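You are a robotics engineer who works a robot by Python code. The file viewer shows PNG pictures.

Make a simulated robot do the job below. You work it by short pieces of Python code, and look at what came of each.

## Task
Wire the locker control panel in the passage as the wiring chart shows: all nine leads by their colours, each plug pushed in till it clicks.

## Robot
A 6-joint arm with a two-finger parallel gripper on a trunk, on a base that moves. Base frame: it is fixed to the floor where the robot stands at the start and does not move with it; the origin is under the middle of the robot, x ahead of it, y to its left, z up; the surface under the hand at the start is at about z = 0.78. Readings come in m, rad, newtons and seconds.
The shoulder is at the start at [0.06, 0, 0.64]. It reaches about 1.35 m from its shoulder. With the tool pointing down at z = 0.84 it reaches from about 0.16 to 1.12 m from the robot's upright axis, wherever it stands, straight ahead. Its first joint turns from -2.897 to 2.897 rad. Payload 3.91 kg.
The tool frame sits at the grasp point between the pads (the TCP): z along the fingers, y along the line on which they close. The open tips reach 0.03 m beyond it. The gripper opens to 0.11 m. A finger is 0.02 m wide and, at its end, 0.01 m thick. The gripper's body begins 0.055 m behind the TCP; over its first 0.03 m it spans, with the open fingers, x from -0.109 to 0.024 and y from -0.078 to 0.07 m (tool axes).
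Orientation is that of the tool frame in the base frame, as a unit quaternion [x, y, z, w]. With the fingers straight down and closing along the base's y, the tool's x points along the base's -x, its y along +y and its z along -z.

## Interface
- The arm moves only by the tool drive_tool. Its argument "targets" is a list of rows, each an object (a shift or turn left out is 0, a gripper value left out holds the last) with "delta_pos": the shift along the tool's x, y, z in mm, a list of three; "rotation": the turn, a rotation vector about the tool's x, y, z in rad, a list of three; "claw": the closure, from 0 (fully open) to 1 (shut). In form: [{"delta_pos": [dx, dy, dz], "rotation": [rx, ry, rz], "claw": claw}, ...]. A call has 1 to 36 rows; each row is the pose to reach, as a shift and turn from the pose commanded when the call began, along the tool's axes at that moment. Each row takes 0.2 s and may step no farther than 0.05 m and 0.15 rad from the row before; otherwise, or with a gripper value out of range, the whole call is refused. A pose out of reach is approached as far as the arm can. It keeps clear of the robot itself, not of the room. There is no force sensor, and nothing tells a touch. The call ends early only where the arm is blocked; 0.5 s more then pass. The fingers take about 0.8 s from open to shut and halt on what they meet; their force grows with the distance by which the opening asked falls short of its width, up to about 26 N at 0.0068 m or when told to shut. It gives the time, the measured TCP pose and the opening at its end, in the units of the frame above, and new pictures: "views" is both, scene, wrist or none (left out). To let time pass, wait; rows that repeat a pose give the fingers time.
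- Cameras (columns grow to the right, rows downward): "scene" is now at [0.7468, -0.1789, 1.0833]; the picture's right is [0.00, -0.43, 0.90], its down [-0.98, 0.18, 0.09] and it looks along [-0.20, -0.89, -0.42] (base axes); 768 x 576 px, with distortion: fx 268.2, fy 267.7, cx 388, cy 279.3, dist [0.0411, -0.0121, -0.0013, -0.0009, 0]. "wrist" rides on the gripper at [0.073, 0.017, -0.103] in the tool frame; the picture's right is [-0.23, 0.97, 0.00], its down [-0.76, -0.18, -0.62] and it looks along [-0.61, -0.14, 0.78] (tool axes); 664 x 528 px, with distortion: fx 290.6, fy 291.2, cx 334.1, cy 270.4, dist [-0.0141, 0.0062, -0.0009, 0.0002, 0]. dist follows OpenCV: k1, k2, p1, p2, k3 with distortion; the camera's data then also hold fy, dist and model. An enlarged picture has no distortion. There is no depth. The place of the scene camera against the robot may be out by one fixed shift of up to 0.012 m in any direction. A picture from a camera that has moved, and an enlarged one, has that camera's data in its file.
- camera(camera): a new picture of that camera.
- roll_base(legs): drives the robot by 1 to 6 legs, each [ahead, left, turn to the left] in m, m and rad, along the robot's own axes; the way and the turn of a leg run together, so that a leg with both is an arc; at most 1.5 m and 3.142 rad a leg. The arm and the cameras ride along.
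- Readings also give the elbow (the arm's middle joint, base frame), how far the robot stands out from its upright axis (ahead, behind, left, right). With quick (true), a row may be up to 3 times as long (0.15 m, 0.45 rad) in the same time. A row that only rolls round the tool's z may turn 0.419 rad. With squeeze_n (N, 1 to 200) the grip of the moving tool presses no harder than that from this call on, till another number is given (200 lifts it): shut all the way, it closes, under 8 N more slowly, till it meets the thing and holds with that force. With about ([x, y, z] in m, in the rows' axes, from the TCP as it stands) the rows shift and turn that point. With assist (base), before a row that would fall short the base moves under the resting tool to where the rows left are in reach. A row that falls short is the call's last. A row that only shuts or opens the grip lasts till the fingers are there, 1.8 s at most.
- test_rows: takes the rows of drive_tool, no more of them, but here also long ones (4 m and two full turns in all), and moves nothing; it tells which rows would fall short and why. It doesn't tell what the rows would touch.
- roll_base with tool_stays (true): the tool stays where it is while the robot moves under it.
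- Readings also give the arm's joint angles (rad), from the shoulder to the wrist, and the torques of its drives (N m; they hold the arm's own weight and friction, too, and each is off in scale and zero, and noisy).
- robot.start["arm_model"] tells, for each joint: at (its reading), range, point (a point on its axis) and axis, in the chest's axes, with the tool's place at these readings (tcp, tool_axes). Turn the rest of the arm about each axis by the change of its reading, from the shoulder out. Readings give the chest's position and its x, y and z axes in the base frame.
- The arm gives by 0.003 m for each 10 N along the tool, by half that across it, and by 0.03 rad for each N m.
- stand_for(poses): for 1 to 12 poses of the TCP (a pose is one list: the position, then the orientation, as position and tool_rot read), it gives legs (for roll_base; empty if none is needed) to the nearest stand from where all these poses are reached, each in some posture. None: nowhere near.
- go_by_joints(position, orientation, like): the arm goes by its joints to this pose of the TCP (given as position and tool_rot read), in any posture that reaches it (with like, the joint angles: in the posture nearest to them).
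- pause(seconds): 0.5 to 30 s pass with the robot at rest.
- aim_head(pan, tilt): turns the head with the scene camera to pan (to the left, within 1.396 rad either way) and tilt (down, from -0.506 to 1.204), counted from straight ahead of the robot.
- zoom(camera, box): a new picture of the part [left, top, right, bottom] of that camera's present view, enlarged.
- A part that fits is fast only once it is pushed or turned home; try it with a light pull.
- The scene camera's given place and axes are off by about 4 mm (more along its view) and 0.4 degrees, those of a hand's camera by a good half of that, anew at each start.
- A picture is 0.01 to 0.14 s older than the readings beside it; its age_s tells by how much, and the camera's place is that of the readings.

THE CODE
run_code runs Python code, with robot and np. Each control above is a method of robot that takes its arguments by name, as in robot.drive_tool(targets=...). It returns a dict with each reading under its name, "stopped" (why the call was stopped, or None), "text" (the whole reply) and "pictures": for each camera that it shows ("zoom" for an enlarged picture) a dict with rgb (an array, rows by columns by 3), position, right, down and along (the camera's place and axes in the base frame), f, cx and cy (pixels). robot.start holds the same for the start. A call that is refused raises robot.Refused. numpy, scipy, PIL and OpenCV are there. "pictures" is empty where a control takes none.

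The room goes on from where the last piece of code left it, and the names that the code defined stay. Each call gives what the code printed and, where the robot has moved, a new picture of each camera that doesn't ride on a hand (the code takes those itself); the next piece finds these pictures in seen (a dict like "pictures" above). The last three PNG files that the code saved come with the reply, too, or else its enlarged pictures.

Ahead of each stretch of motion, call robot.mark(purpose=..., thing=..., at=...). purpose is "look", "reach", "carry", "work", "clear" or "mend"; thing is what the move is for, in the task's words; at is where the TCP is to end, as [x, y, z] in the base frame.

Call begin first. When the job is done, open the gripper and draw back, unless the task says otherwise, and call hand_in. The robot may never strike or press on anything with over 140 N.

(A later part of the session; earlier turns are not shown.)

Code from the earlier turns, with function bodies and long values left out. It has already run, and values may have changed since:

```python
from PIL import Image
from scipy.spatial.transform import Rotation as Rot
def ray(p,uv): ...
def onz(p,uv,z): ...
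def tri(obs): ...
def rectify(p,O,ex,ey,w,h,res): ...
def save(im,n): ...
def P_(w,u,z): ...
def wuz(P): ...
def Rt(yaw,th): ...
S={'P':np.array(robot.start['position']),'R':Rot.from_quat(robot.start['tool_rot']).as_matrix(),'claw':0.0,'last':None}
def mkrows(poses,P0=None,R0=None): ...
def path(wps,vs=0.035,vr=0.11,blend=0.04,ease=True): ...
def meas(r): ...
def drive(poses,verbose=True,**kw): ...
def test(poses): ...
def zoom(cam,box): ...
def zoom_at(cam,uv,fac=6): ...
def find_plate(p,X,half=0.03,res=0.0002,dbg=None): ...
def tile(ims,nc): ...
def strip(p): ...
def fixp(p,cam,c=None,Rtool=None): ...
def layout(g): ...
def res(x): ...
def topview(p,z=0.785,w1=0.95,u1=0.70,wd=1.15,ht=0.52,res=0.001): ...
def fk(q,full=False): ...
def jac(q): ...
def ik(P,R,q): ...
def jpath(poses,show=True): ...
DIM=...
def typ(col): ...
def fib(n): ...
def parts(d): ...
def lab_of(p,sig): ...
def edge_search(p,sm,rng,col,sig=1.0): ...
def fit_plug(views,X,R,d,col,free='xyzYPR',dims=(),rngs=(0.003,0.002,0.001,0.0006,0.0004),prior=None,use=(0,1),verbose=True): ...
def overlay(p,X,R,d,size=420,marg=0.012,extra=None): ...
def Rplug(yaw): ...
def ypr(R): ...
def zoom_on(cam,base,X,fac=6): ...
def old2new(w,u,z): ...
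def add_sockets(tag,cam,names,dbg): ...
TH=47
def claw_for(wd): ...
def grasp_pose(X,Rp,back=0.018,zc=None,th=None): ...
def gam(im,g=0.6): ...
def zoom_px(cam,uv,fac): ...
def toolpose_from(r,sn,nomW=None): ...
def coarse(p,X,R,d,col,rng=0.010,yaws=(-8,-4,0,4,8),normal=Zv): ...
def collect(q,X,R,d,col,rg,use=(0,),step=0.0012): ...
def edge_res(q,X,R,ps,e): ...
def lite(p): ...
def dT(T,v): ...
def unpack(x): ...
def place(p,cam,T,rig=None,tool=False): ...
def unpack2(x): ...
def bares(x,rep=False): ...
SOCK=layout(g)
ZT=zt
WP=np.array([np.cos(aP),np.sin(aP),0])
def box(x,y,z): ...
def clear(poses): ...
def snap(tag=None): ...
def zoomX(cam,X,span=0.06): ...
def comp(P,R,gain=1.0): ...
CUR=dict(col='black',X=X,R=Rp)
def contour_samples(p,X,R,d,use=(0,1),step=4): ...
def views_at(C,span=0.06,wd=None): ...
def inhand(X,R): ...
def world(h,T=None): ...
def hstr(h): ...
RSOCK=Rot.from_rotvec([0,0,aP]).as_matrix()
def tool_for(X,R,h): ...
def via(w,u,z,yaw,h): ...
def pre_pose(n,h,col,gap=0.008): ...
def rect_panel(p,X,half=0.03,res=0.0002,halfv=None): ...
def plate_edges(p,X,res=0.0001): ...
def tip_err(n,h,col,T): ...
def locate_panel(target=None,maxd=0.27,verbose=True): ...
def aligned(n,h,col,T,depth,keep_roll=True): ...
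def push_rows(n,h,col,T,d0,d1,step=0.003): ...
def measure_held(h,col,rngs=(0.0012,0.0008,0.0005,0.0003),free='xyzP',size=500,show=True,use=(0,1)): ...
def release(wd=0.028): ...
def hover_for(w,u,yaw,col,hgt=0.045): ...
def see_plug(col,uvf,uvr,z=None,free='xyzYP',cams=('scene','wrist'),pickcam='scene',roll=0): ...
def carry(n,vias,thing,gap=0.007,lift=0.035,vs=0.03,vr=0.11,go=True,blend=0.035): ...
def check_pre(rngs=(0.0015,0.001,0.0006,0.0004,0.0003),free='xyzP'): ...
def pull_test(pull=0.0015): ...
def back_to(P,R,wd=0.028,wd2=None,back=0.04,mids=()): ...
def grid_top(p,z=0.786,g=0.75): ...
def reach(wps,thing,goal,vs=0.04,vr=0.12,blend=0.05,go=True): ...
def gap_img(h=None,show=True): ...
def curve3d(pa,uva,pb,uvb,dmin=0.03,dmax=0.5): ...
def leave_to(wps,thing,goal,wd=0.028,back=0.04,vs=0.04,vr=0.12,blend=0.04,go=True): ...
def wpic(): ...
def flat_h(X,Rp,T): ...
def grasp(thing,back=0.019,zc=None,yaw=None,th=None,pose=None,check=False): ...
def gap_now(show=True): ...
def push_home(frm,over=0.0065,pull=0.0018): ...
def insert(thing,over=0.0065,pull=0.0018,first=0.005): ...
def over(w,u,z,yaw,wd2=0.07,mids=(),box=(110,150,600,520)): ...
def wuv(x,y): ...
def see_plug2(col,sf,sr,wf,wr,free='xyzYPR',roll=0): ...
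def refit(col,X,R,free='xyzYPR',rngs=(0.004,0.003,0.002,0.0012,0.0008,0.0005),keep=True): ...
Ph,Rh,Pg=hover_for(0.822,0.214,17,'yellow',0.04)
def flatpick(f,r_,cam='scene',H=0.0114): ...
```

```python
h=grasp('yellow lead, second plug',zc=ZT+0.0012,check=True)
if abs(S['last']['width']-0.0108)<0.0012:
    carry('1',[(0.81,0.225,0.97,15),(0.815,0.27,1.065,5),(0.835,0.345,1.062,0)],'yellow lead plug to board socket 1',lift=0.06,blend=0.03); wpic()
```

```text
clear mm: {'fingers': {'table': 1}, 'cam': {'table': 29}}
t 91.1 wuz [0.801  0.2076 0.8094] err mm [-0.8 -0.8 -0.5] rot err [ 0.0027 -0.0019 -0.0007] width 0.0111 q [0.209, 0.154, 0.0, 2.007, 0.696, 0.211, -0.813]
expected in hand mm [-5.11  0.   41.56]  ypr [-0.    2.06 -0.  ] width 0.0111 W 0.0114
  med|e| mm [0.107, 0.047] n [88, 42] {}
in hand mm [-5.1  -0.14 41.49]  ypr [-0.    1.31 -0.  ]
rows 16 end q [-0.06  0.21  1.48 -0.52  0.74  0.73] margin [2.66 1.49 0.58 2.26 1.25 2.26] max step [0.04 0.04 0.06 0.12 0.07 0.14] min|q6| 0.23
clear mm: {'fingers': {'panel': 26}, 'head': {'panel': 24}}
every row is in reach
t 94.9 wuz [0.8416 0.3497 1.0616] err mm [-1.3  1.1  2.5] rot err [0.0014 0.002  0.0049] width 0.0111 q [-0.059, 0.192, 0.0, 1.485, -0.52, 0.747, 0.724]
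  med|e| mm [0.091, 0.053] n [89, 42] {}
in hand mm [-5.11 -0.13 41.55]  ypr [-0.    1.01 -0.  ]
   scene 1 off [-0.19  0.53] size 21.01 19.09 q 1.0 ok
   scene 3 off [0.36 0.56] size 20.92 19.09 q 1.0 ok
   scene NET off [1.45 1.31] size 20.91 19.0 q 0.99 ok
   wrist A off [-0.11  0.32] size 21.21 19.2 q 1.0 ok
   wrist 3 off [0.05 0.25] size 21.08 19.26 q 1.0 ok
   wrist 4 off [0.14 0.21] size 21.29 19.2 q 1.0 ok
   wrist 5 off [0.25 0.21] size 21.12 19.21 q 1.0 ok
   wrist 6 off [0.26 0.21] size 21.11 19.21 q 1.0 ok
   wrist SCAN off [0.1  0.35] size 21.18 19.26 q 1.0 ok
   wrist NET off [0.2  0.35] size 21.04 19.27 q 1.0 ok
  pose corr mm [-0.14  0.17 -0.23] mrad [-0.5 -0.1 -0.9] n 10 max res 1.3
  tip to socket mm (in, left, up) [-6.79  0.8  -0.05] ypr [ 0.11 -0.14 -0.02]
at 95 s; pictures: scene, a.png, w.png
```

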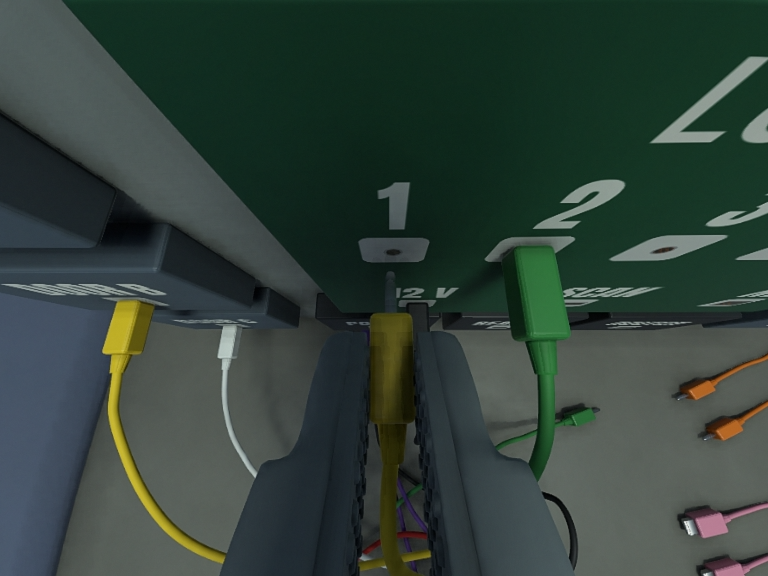

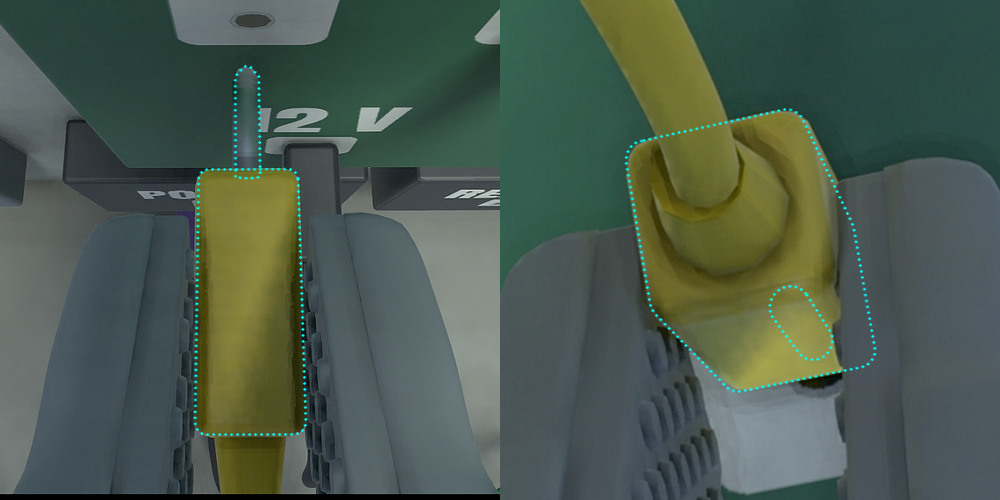

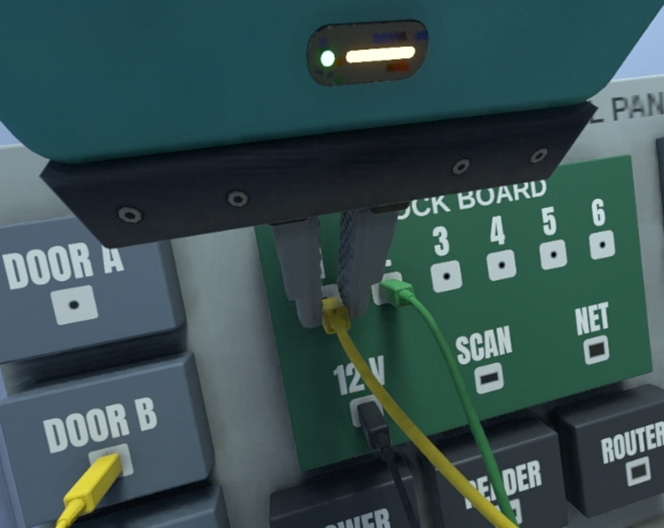

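```python
ok=insert('yellow lead plug into board socket 1')
if ok:
    back_to(P_(0.69,0.22,1.02),Rt(0,TH),wd=0.024,wd2=0.09,mids=[(P_(0.75,0.32,1.09),Rt(0,TH),claw_for(0.04))]); snap('12'); wpic()
    zz=zoom('scene',(130,170,560,490)); S['z']=place(zz,'scene',S['T']); save(gam(zz['rgb'],0.75),'a.png')
```

```text
t 96.2 wuz [0.8527 0.3481 1.0619] err mm [-2.   0.1  2.6] rot err [-0.0014 -0.0009  0.0035] width 0.0111 q [-0.051, 0.208, 0.0, 1.464, -0.51, 0.749, 0.707]
  depth by reading mm 3.76
t 97.2 wuz [0.8623 0.3482 1.0613] err mm [-7.7  0.2  2. ] rot err [-0.0032  0.0115  0.0014] width 0.0111 q [-0.044, 0.229, 0.0, 1.433, -0.49, 0.764, 0.686]
  med|e| mm [0.068, 0.079] n [46, 42] {}
in hand mm [-5.11 -0.14 41.5 ]  ypr [-0.    0.88 -0.  ]
  pose corr mm [-0.18  0.36  0.21] mrad [ 0.9 -0.9  0.7] n 8 max res 0.5
  tip to socket mm (in, left, up) [13.74 -0.18  0.39] ypr [ 0.05  0.36 -0.08]
  GAP mm 0.26 torques [4.91, -34.06, 0.55, -24.43, -1.8, -3.47, -0.14]
  face ahead of the plug body, mm (left, right): [[0.1], [0.1]]
t 97.9 wuz [0.8631 0.3477 1.0616] err mm [ 1.7 -0.3  2.3] rot err [ 0.0001 -0.0079  0.0032] width 0.0111 q [-0.045, 0.222, 0.0, 1.447, -0.508, 0.744, 0.703]
  med|e| mm [0.083, 0.066] n [46, 42] {}
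in hand mm [-5.13 -0.13 41.49]  ypr [-0.    0.92  0.  ]
  pose corr mm [-0.37  0.57  0.22] mrad [0.1 1.2 0.3] n 8 max res 0.5
  tip to socket mm (in, left, up) [13.74 -0.14  0.45] ypr [ 0.14 -0.48 -0.  ]
  GAP mm 0.26 torques [-0.58, -37.89, 0.59, -19.76, -0.13, -0.07, -0.11]
  face ahead of the plug body, mm (left, right): [[0.15], [0.1]]
DONE 1
rows 9 end q [ 0.03 -0.11  1.9  -0.49  0.63  0.67] margin [2.79 1.36 0.66 2.35 1.22 2.28] max step [0.03 0.05 0.07 0.01 0.04 0.02] min|q6| 0.63
clear mm: {}
t 100.7 wuz [0.6891 0.2177 1.0211] err mm [-0.9 -2.3  1.1] rot err [ 0.0027 -0.0013  0.0044] width 0.0899 q [0.033, -0.122, 0.0, 1.908, -0.478, 0.623, 0.665]
at 101 s; pictures: scene, g.png, w.png, a.png
```

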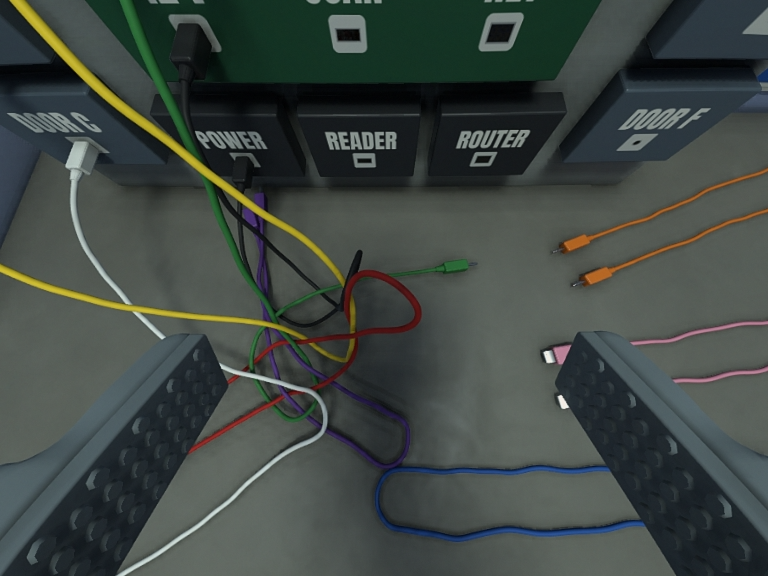

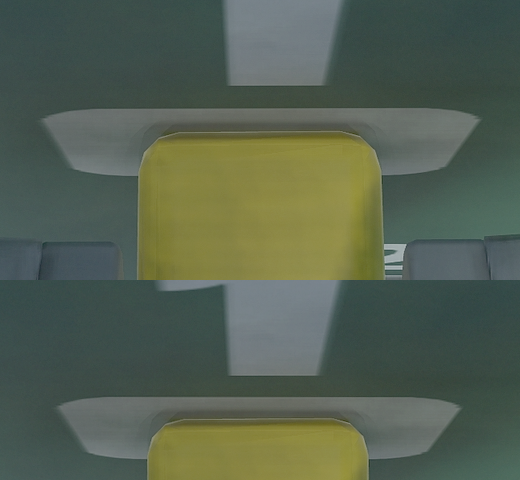

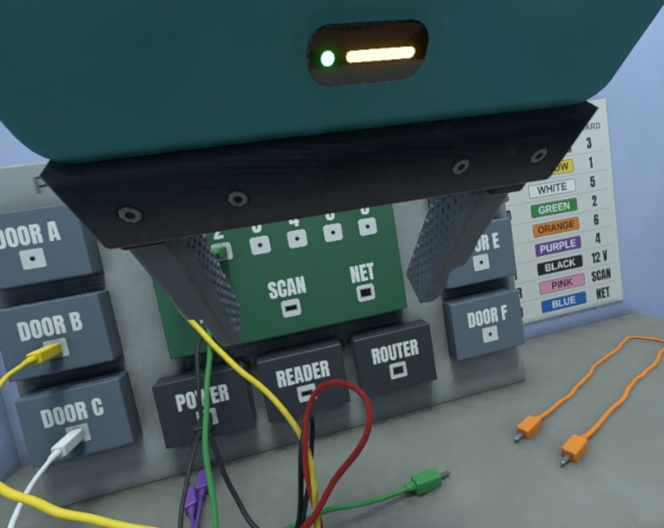

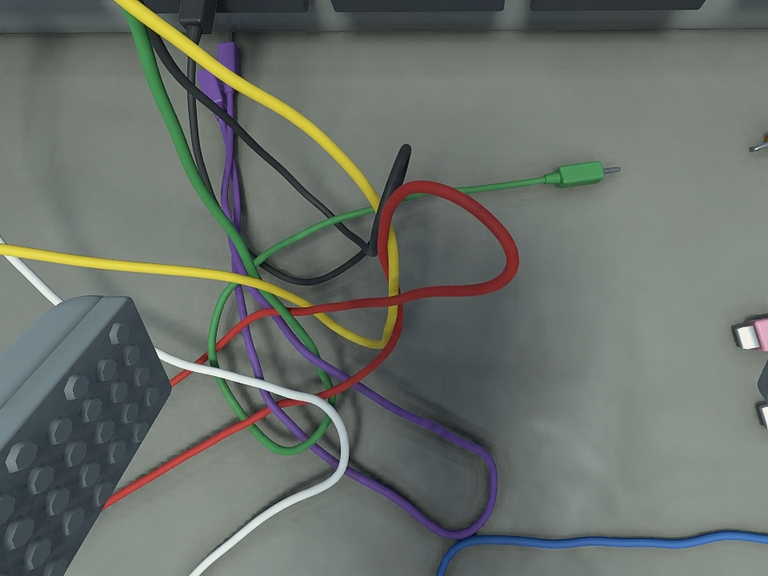

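```python
print(wuz(onz(S['snap']['scene'],[(190,452),(265,405),(228,385),(120,574),(240,490)],ZT+0.003)))
reach([(P_(0.65,0.33,0.99),Rt(55,TH),claw_for(0.07)),(P_(0.62,0.41,0.93),Rt(105,TH),claw_for(0.055))],'red lead, first plug',P_(0.61,0.44,0.81),blend=0.08); wpic()
```

```text
[[0.6297 0.4061 0.7837]
 [0.6689 0.3423 0.7837]
 [0.6876 0.3816 0.7837]
 [0.5399 0.4457 0.7837]
 [0.5993 0.3548 0.7837]]
rows 17 end q [ 0.03  0.13  1.8   0.88  1.24 -1.77] margin [2.79 1.34 0.63 1.97 0.77 1.23] max step [0.01 0.03 0.02 0.18 0.07 0.24] min|q6| 0.51
clear mm: {}
every row is in reach
t 104.5 wuz [0.6187 0.4089 0.9303] err mm [-1.3 -1.1  0.3] rot err [ 0.0014 -0.0048  0.0005] width 0.0548 q [0.035, 0.119, 0.0, 1.81, 0.876, 1.243, -1.773]
at 104 s; pictures: scene, w.png
```

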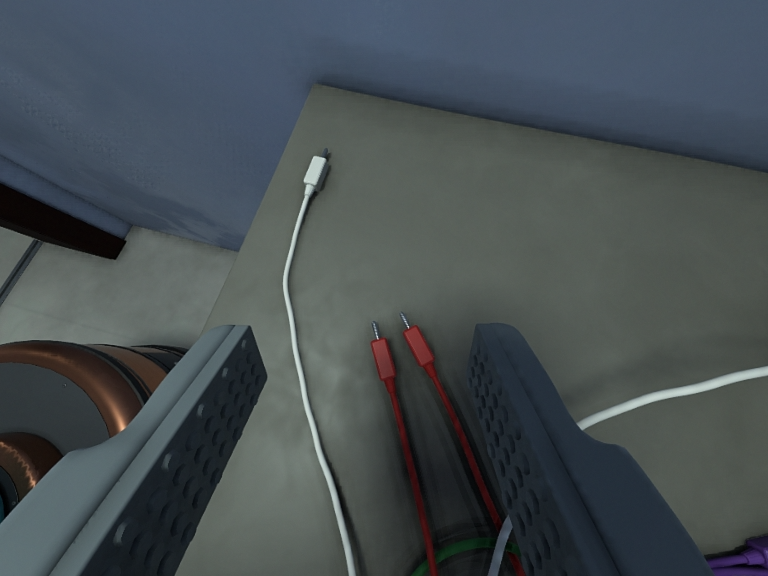

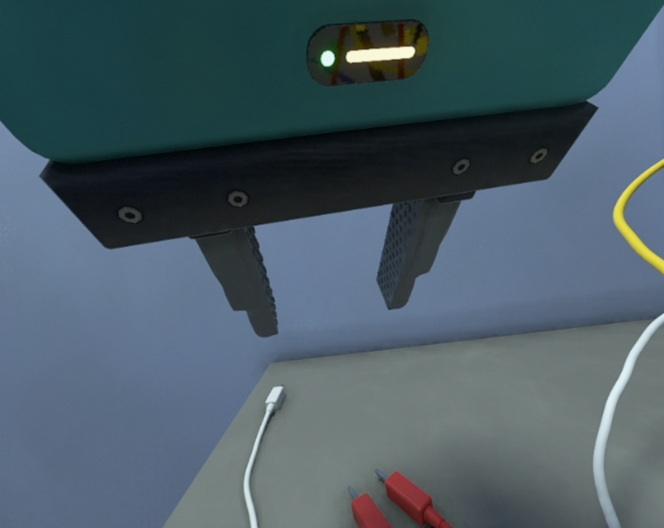

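```python
X2,R2=see_plug('red',(378,339),(386,376),free='xyzYP'); a=np.array(Image.open('a.png'))
X1,R1=see_plug('red',(413,327),(427,362),free='xyzYP'); b=np.array(Image.open('a.png')); save(np.hstack([a,b])[::2,::2],'a.png')
print('R2 in R1 frame',R1.T@(X2-X1)*1000,R1.T@(X2-R2[:,0]*0.0274-X1)*1000)
print('white',flatpick((319,157),(311,183)))
RED2=(X2,R2)
```

```text
med|e| mm [0.149, 0.047] n [167, 115] {}
red front [0.6095 0.4414 0.7855] ypr [120.1    2.48  -0.01] centre above table 5.43
  med|e| mm [0.122, 0.034] n [167, 178] {}
red front [0.6295 0.4549 0.7856] ypr [130.83   0.81  -0.  ] centre above table 5.16
R2 in R1 frame [ 2.8296 23.9803 -0.0888] [-24.0803  29.0763   0.7176]
white (array([0.5197, 0.5766]), 94.0, 26.4)
at 104 s; pictures: a.png
```

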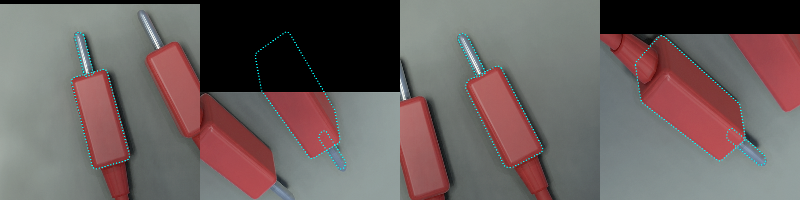

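```python
Pg,Rg=grasp_pose(CUR['X'],CUR['R'],back=0.019,zc=ZT+0.001,th=46.5); Ph=Pg+[0,0,0.028]; Pc,Rc=comp(Ph,Rg)
reach([(Pc+[0,0,0.03],Rt(127,46.5),claw_for(0.02)),(Pc,Rc,claw_for(0.0185))],'red lead, first plug',Pg,vs=0.03); wpic()
X,Rp=refit('red',CUR['X'],CUR['R'])
```

```text
rows 6 end q [ 0.02  0.35  1.69  0.77  1.46 -2.11] margin [2.83 1.62 0.78 1.99 0.54 0.89] max step [0.01 0.05 0.03 0.03 0.06 0.08] min|q6| 1.27
clear mm: {'fingers': {'table': 28}}
every row is in reach
t 106.3 wuz [0.651  0.4291 0.8395] err mm [-1.8 -0.6  2.7] rot err [ 0.0041  0.0019 -0.0017] width 0.0185 q [0.016, 0.333, 0.0, 1.696, 0.771, 1.466, -2.112]
  med|e| mm [0.074, 0.113] n [169, 109] {}
red front [0.6294 0.4547 0.7862] ypr [130.66   1.17  -1.17] centre above table 5.87
at 106 s; pictures: scene, w.png, a.png
```

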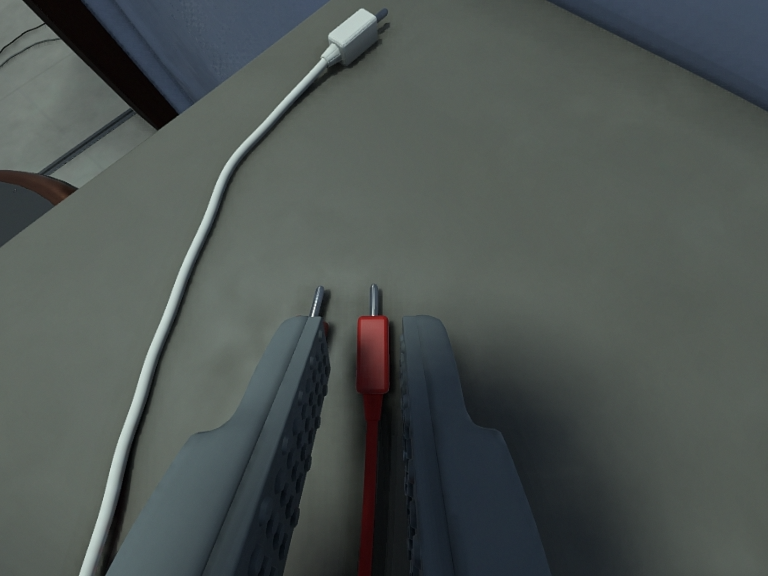

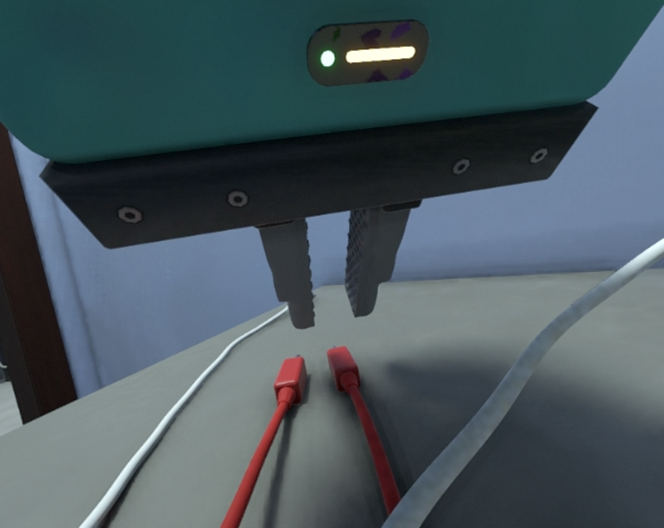

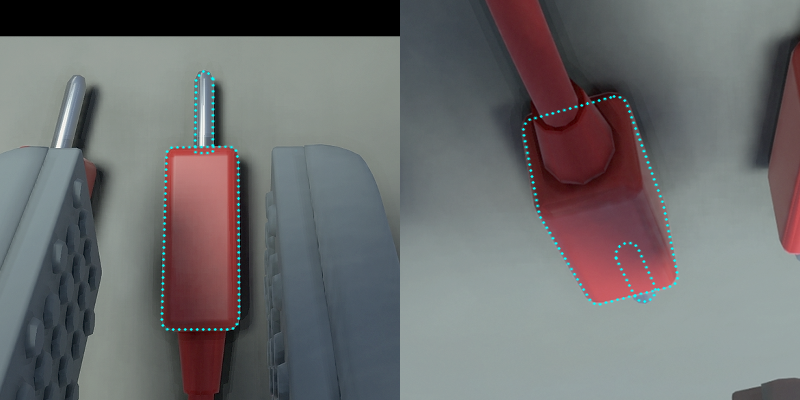

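```python
h=grasp('red lead, first plug',zc=ZT+0.0012,th=46.5,check=True); wpic()
```

```text
clear mm: {'fingers': {'table': -1}, 'cam': {'table': 29}}
t 107.6 wuz [0.653  0.4281 0.8084] err mm [-0.5 -1.3  1.2] rot err [ 0.0019 -0.0047 -0.0041] width 0.0108 q [0.016, 0.351, 0.0, 1.728, 0.771, 1.422, -2.149]
expected in hand mm [-7.62  0.   41.09]  ypr [-0.    0.36 -0.  ] width 0.0108 W 0.0114
  med|e| mm [0.08, 0.062] n [73, 44] {}
in hand mm [-4.64 -0.01 38.03]  ypr [-0.   -0.85 -0.  ]
at 108 s; pictures: scene, a.png, w.png
```

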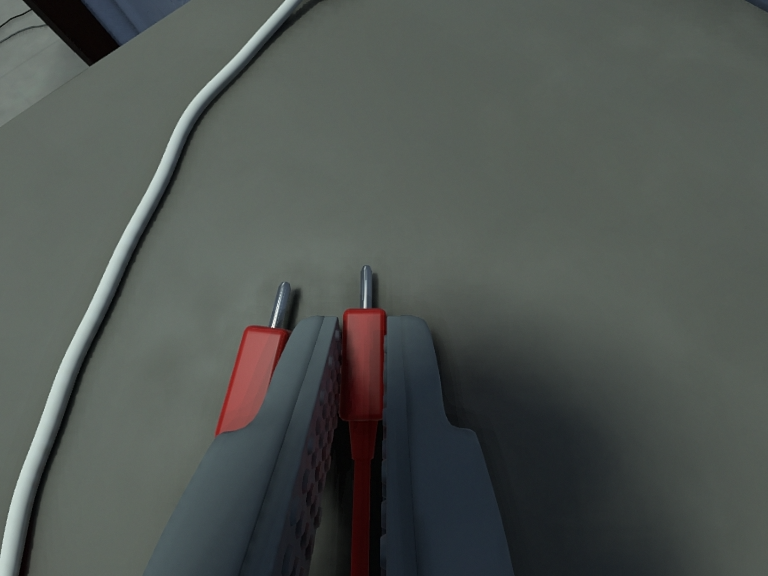

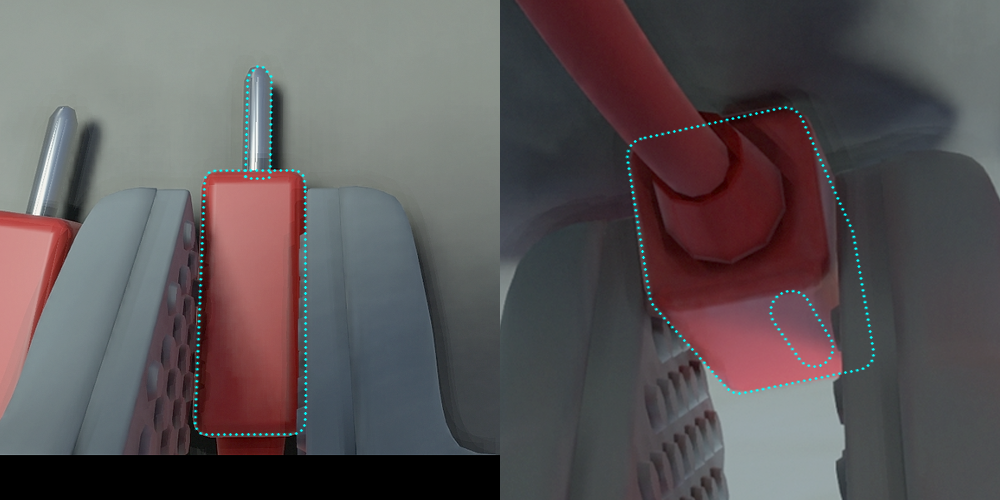

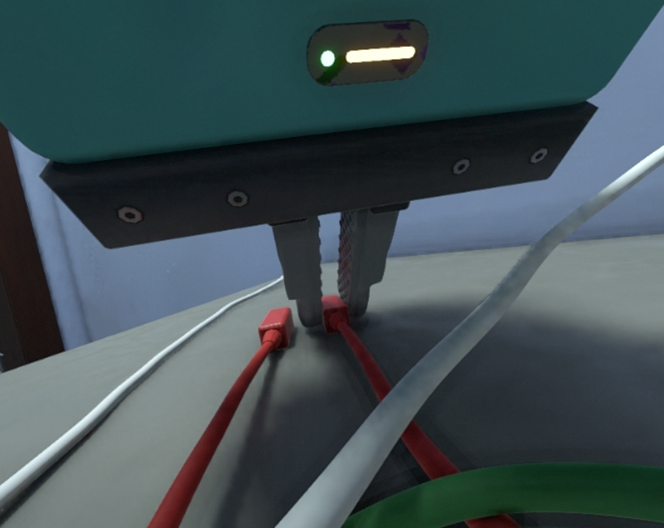

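```python
carry('A',[(0.655,0.465,0.935,100),(0.72,0.485,1.035,45),(0.81,0.489,1.065,8)],'red lead plug to DOOR A',lift=0.06,vs=0.032,vr=0.12); wpic()
```

```text
rows 24 end q [-0.21  0.35  1.22 -0.54  0.94  0.8 ] margin [2.63 1.54 0.86 2.01 0.54 0.87] max step [0.03 0.05 0.07 0.16 0.08 0.22] min|q6| 0.65
clear mm: {'fingers': {'panel': 23}, 'head': {'panel': 17}}
every row is in reach
t 113.0 wuz [0.8436 0.4891 1.0877] err mm [-2.8  0.6  3.4] rot err [ 0.0026 -0.0025  0.0016] width 0.0108 q [-0.211, 0.333, 0.0, 1.232, -0.545, 0.941, 0.805]
  med|e| mm [0.109, 0.058] n [74, 47] {}
in hand mm [-4.46 -0.07 38.08]  ypr [-0.   -1.41 -0.  ]
   scene A off [-0.15  0.19] size 21.25 19.17 q 1.0 ok
  pose corr mm [-0.06  0.15 -0.03] mrad [0.  0.  0.1] n 1 max res 0.0
  tip to socket mm (in, left, up) [-8.7   0.38  1.19] ypr [ 0.11 -0.62  0.25]
at 113 s; pictures: scene, a.png, w.png
```

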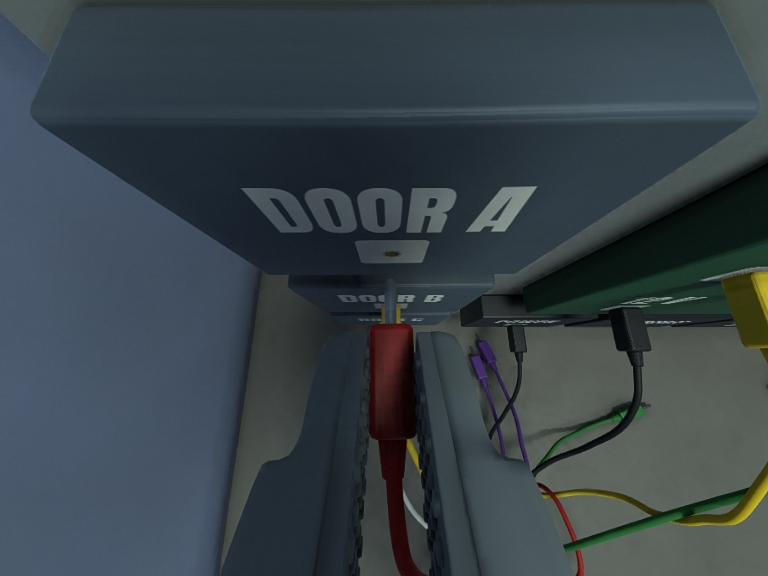

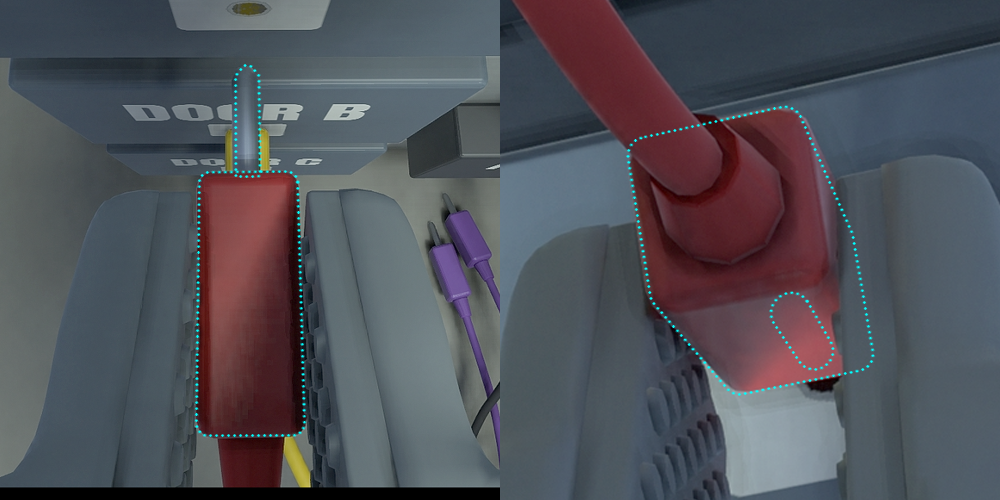

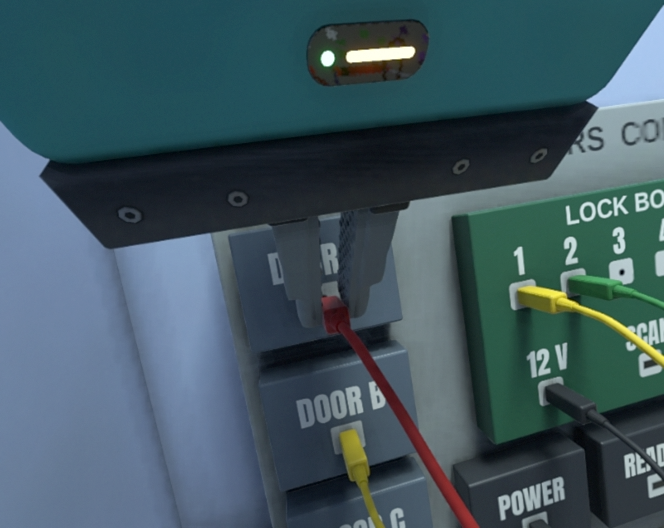

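```python
ok=insert('red lead plug into DOOR A')
if ok:
    back_to(P_(0.68,0.27,1.03),Rt(0,TH),wd=0.026,wd2=0.10,mids=[(P_(0.74,0.44,1.11),Rt(0,TH),claw_for(0.05))]); snap('13'); wpic()
    zz=zoom('scene',(170,170,600,490)); S['z']=place(zz,'scene',S['T']); save(gam(zz['rgb'],0.75),'a.png')
```

```text
t 114.4 wuz [0.8569 0.4886 1.0862] err mm [-3.4  0.3  2.6] rot err [ 0.0006  0.0038 -0.0001] width 0.0107 q [-0.202, 0.361, 0.0, 1.19, -0.525, 0.963, 0.78]
  depth by reading mm 4.0
t 115.6 wuz [0.8675 0.4883 1.0868] err mm [-8.  -0.   3.2] rot err [-0.0011  0.008   0.0017] width 0.0107 q [-0.194, 0.38, 0.0, 1.161, -0.511, 0.976, 0.763]
  med|e| mm [0.061, 0.048] n [28, 47] {}
in hand mm [-4.43 -0.03 37.97]  ypr [-0.   -1.52 -0.  ]
  pose corr mm [0. 0. 0.] mrad [0. 0. 0.] n 0 max res None
  tip to socket mm (in, left, up) [14.22 -0.56 -0.49] ypr [-0.07  0.49 -0.02]
  GAP mm -0.22 torques [4.62, -42.0, -0.32, -23.34, -1.75, -3.67, -0.15]
  face ahead of the plug body, mm (left, right): [[3.6, 0.2, -2.35, -2.55], [3.8, 0.25, -2.55]]
t 116.3 wuz [0.8668 0.4878 1.0865] err mm [-0.3 -0.5  2.9] rot err [ 0.0017 -0.0051  0.0016] width 0.0107 q [-0.195, 0.374, 0.0, 1.175, -0.525, 0.956, 0.773]
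  med|e| mm [0.047, 0.03] n [28, 47] {}
in hand mm [-4.43 -0.03 37.96]  ypr [-0.   -1.49 -0.  ]
  pose corr mm [0. 0. 0.] mrad [0. 0. 0.] n 0 max res None
  tip to socket mm (in, left, up) [13.86 -0.7  -0.2 ] ypr [ 0.01 -0.26  0.08]
  GAP mm 0.14 torques [-1.92, -42.87, 0.69, -19.12, 0.02, 0.1, -0.32]
  face ahead of the plug body, mm (left, right): [[4.15, 0.2, -2.5, -2.7], [4.35, 0.2, -2.2, -2.65]]
DONE A
rows 11 end q [-0.06 -0.09  1.87 -0.56  0.69  0.79] margin [2.63 1.37 0.7  2.27 1.03 2.14] max step [0.04 0.06 0.09 0.02 0.04 0.03] min|q6| 0.69
clear mm: {}
t 119.6 wuz [0.6794 0.27   1.0315] err mm [-0.6 -0.   1.5] rot err [ 0.0064 -0.0032 -0.003 ] width 0.0999 q [-0.065, -0.103, 0.0, 1.871, -0.56, 0.686, 0.798]
at 120 s; pictures: scene, g.png, w.png, a.png
```

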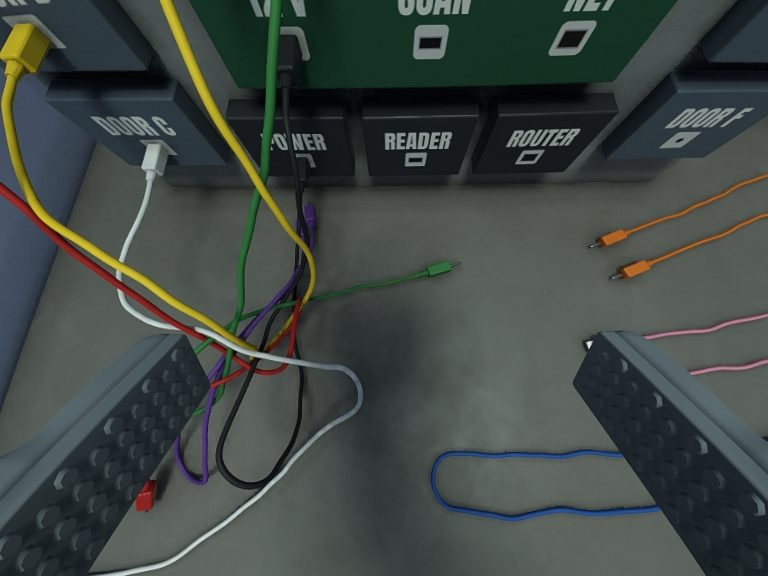

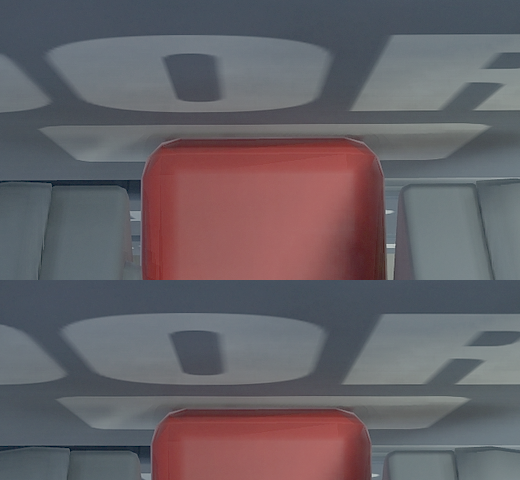

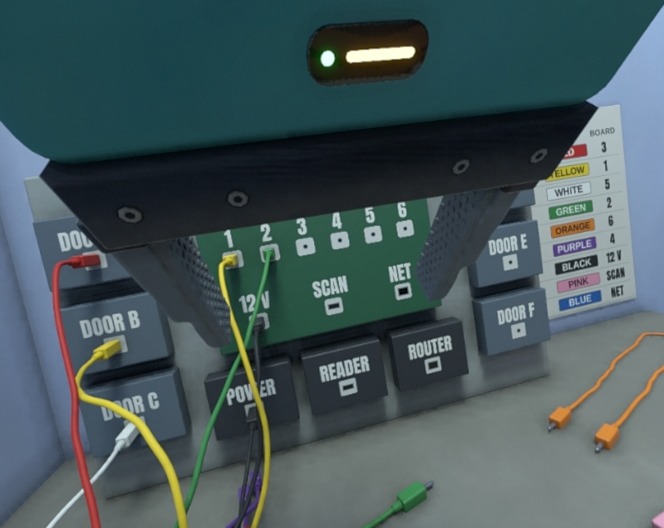

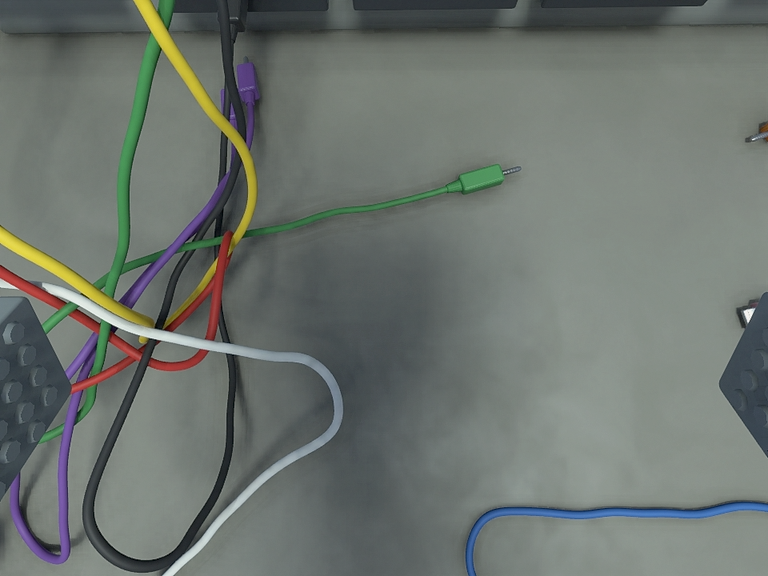

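```python
Ph,Rh,Pg=hover_for(0.7146,0.0536,99,'pink',0.04)
reach([(P_(0.705,0.08,0.94),Rt(72,TH),claw_for(0.045)),(Ph,Rh,claw_for(0.031))],'pink lead, first plug',Pg,blend=0.08); wpic()
X,Rp=refit('pink',P_(0.7146,0.0536,0.7865),Rplug(99.1))
```

```text
rows 16 end q [ 0.63  0.26  1.79  0.75  1.49 -2.16] margin [2.23 1.34 0.6  1.97 0.51 0.84] max step [0.07 0.05 0.03 0.28 0.11 0.37] min|q6| 0.51
clear mm: {}
every row is in reach
t 124.1 wuz [0.7195 0.019  0.8506] err mm [-0.4 -0.9  1.2] rot err [0.0006 0.0019 0.0043] width 0.0314 q [0.634, 0.255, 0.0, 1.792, 0.75, 1.499, -2.169]
  med|e| mm [0.114, 0.103] n [190, 147] {}
pink front [0.7139 0.053  0.7863] ypr [98.83  3.    1.02] centre above table 6.41
at 124 s; pictures: scene, w.png, a.png
```

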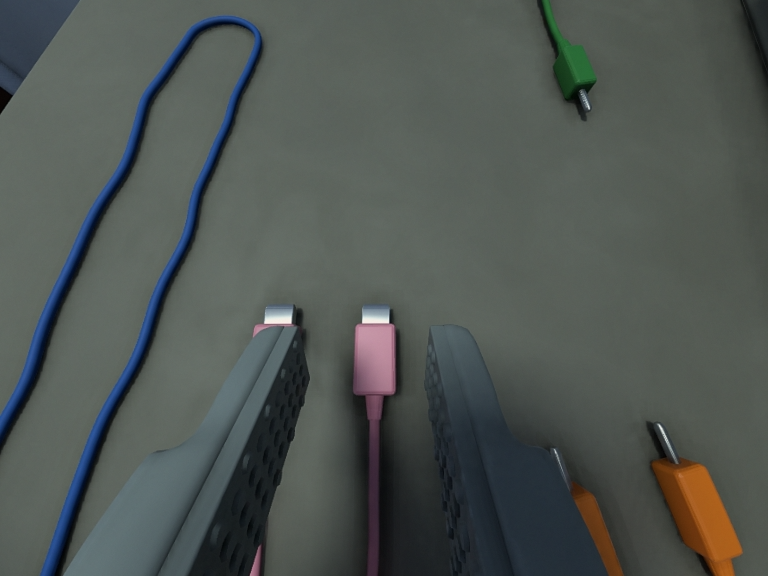

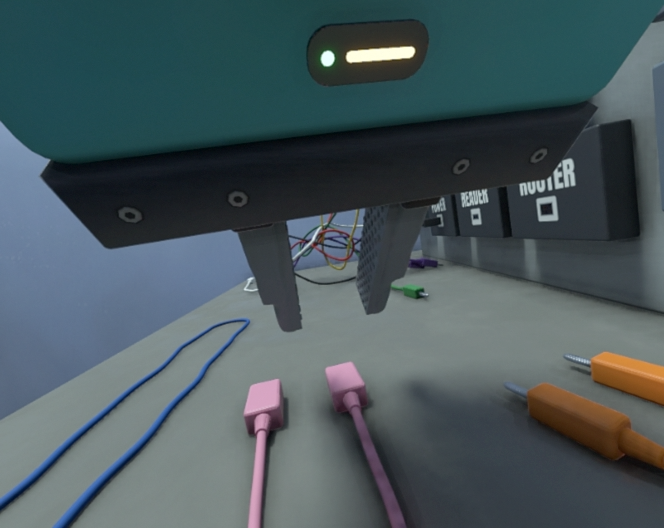

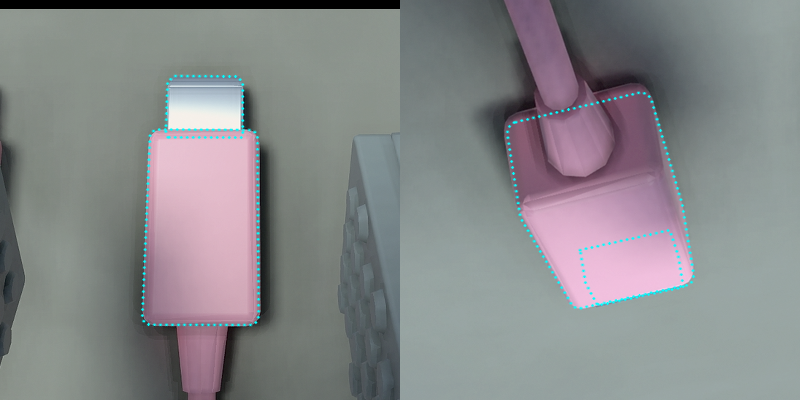

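```python
CUR.update(X=P_(0.7141,0.0532,0.7865),R=Rplug(98.9))
h=grasp('pink lead, first plug',zc=ZT+0.001)
if abs(S['last']['width']-0.0157)<0.0012:
    carry('READER',[(0.725,0.15,0.865,62),(0.795,0.235,0.862,14)],'pink lead plug to READER',lift=0.035,vs=0.032); wpic()
```

```text
clear mm: {'fingers': {'table': 1}, 'cam': {'table': 29}}
t 126.0 wuz [0.7195 0.0203 0.8101] err mm [-0.7  0.2  1. ] rot err [ 0.0066 -0.0026 -0.0001] width 0.016 q [0.634, 0.279, 0.0, 1.838, 0.764, 1.44, -2.218]
expected in hand mm [-5.7   0.   39.67]  ypr [-0.    0.21 -0.  ] width 0.016 W 0.0164
rows 19 end q [ 0.09  0.21  1.81 -0.64  0.4   0.83] margin [2.23 1.49 0.54 1.9  0.55 0.81] max step [0.05 0.05 0.06 0.38 0.11 0.47] min|q6| 0.28
clear mm: {'fingers': {'panel': 20}, 'head': {'panel': 16}}
every row is in reach
t 130.3 wuz [0.848  0.245  0.8789] err mm [-1.2  1.5  1.8] rot err [ 0.0045 -0.0009  0.0054] width 0.0159 q [0.086, 0.195, 0.0, 1.817, -0.634, 0.398, 0.822]
  med|e| mm [0.097, 0.042] n [103, 62] {}
in hand mm [-5.33 -0.12 38.86]  ypr [-0.   -0.94 -0.  ]
   scene READER off [-0.89 -1.15] size 21.42 19.34 q 1.0 ok
   wrist ROUTER off [-0.96 -0.15] size 21.29 19.27 q 1.0 ok
  pose corr mm [0.35 0.87 0.15] mrad [ 0.3 -0.1 -0.9] n 2 max res 0.5
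  tip to socket mm (in, left, up) [-7.63  2.71  0.14] ypr [ 0.28 -1.18  0.32]
at 130 s; pictures: scene, a.png, w.png
```

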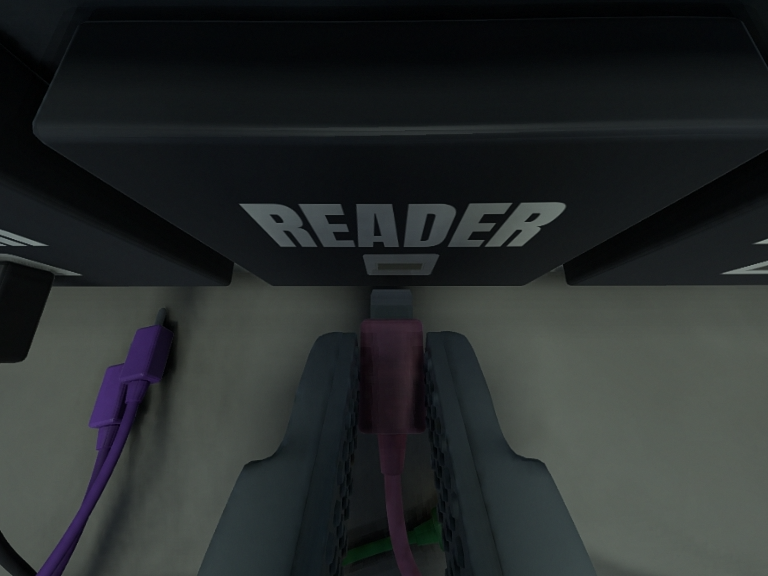

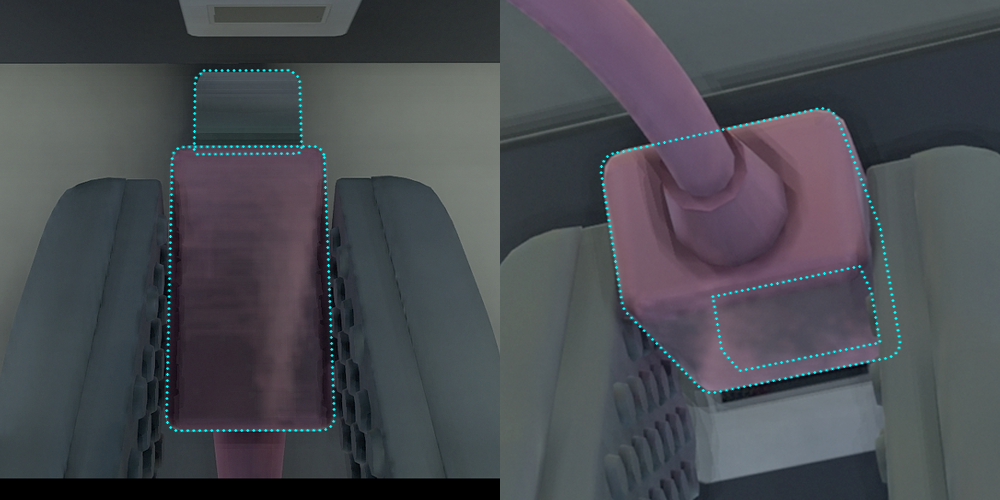

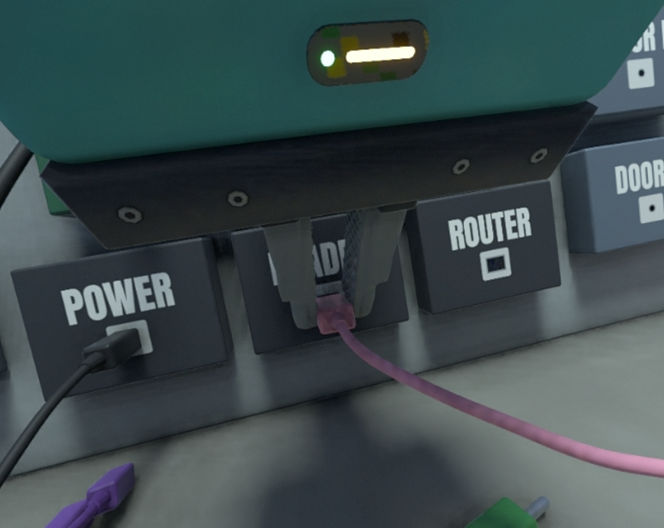

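```python
def nudge(depth=-0.0022,thing=None):
    P1,R1=aligned(CUR['n'],CUR['h'],CUR['col'],CUR['T'],depth)
    if thing: robot.mark(purpose='work',thing=thing,at=(P1+CUR['T'][0]-S['P']+WP*(DIM[typ(CUR['col'])]['pl']-depth)).tolist())
    drive(path([(P1,R1)],vs=0.004)); snap(); return check_pre(rngs=(0.0006,0.0004,0.0003))
nudge(thing='pink lead plug into READER')
```

```text
t 131.3 wuz [0.8532 0.2423 0.878 ] err mm [-1.8  1.1  0.2] rot err [ 0.0016 -0.0021 -0.0004] width 0.0159 q [0.089, 0.206, 0.0, 1.796, -0.602, 0.428, 0.789]
  med|e| mm [0.04, 0.041] n [104, 64] {}
in hand mm [-5.39 -0.14 38.92]  ypr [-0.   -1.05  0.  ]
   scene READER off [-0.6  -0.55] size 21.18 19.12 q 1.0 ok
   wrist ROUTER off [-0.56 -0.59] size 21.28 19.21 q 1.0 ok
  pose corr mm [-0.01  0.61  0.53] mrad [-0.3 -0.2 -0.1] n 2 max res 0.1
  tip to socket mm (in, left, up) [-2.48 -1.23 -0.13] ypr [-0.31 -0.17 -0.18]
at 131 s; pictures: scene, a.png
```

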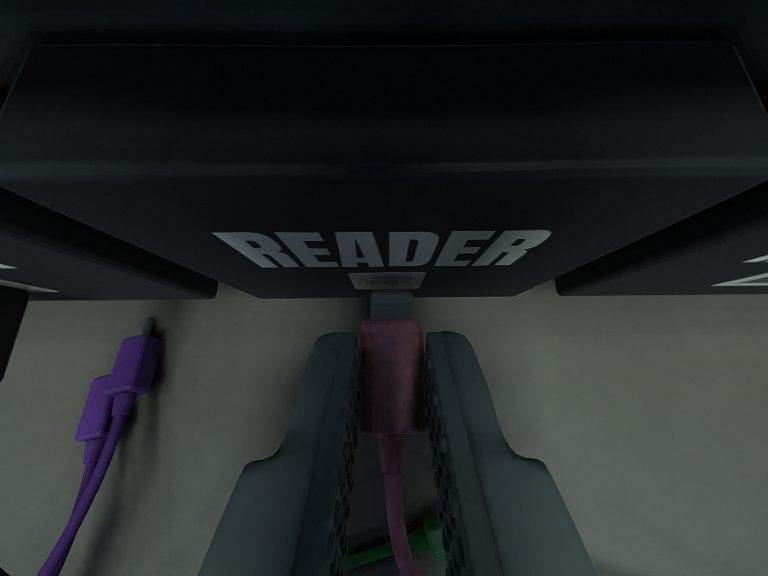

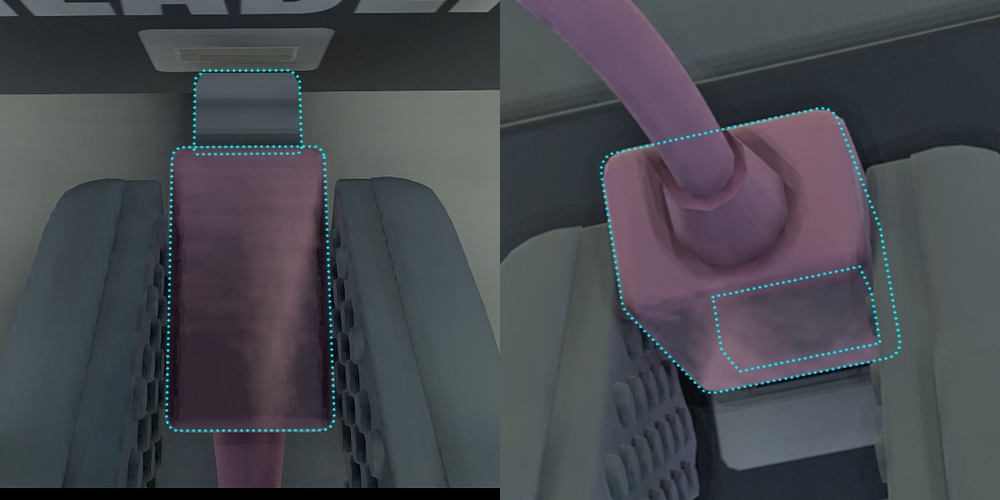

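```python
_aligned=aligned
def aligned(n,h,col,T,depth,keep_roll=True,tol=0.8):
    X,R=world(h,T); a=Rot.from_matrix(RSOCK.T@R).as_euler('ZYX',degrees=True); d=DIM[typ(col)]
    if max(abs(a[0]),abs(a[1]),0 if d['round'] else abs(a[2]))<tol:
        return S['P']+SOCK[n]+WP*depth-(X+R[:,0]*d['pl']),S['R'].copy()
    return _aligned(n,h,col,T,depth,keep_roll)
def insert(thing,over=0.0065,pull=0.0018,first=0.0045):
    n,col,h,T=CUR['n'],CUR['col'],CUR['h'],CUR['T']; pl=DIM[typ(col)]['pl']
    A_=aligned(n,h,col,T,0.0); CUR['A']=A_; X,R=world(h,T); d0=(X+R[:,0]*pl-SOCK[n])@WP
    robot.mark(purpose='work',thing=thing,at=(A_[0]+WP*pl+T[0]-S['P']).tolist())
    r=drive([(A_[0]+WP*dd,A_[1],None) for dd in(-0.0035,-0.001,0.002,first) if dd>d0+0.0005])
    X,R=world(h,meas(r)); dep=(X+R[:,0]*pl-SOCK[n])@WP; print('  depth by reading mm',round(dep*1000,2))
    if dep<0.0021 or r['stopped']: print('NOT ENTERED?'); gap_now(); return False
    return push_home(first,over,pull)
insert('pink lead plug into READER')
```

```text
t 132.1 wuz [0.8584 0.2443 0.8794] err mm [-3.7  1.8  1.5] rot err [ 0.0013 -0.0003 -0.0006] width 0.0159 q [0.091, 0.215, 0.0, 1.784, -0.595, 0.431, 0.778]
  depth by reading mm 1.88
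NOT ENTERED?
  med|e| mm [0.075, 0.04] n [57, 64] {}
in hand mm [-5.39 -0.14 38.93]  ypr [-0.   -1.06  0.  ]
  pose corr mm [ 0.24  0.28 -0.01] mrad [ 0.1 -0.   0.4] n 1 max res 0.1
  tip to socket mm (in, left, up) [ 2.6  -0.01  0.29] ypr [-0.23 -0.07 -0.22]
  GAP mm 6.7 torques [0.79, -35.05, 0.01, -20.25, -0.38, -1.15, -0.16]
  face ahead of the plug body, mm (left, right): [[5.3, 4.85, 4.6, 3.8, 1.45, 0.9, 0.65, -1.25, -1.65], [1.5]]
at 132 s; pictures: scene, g.png
```

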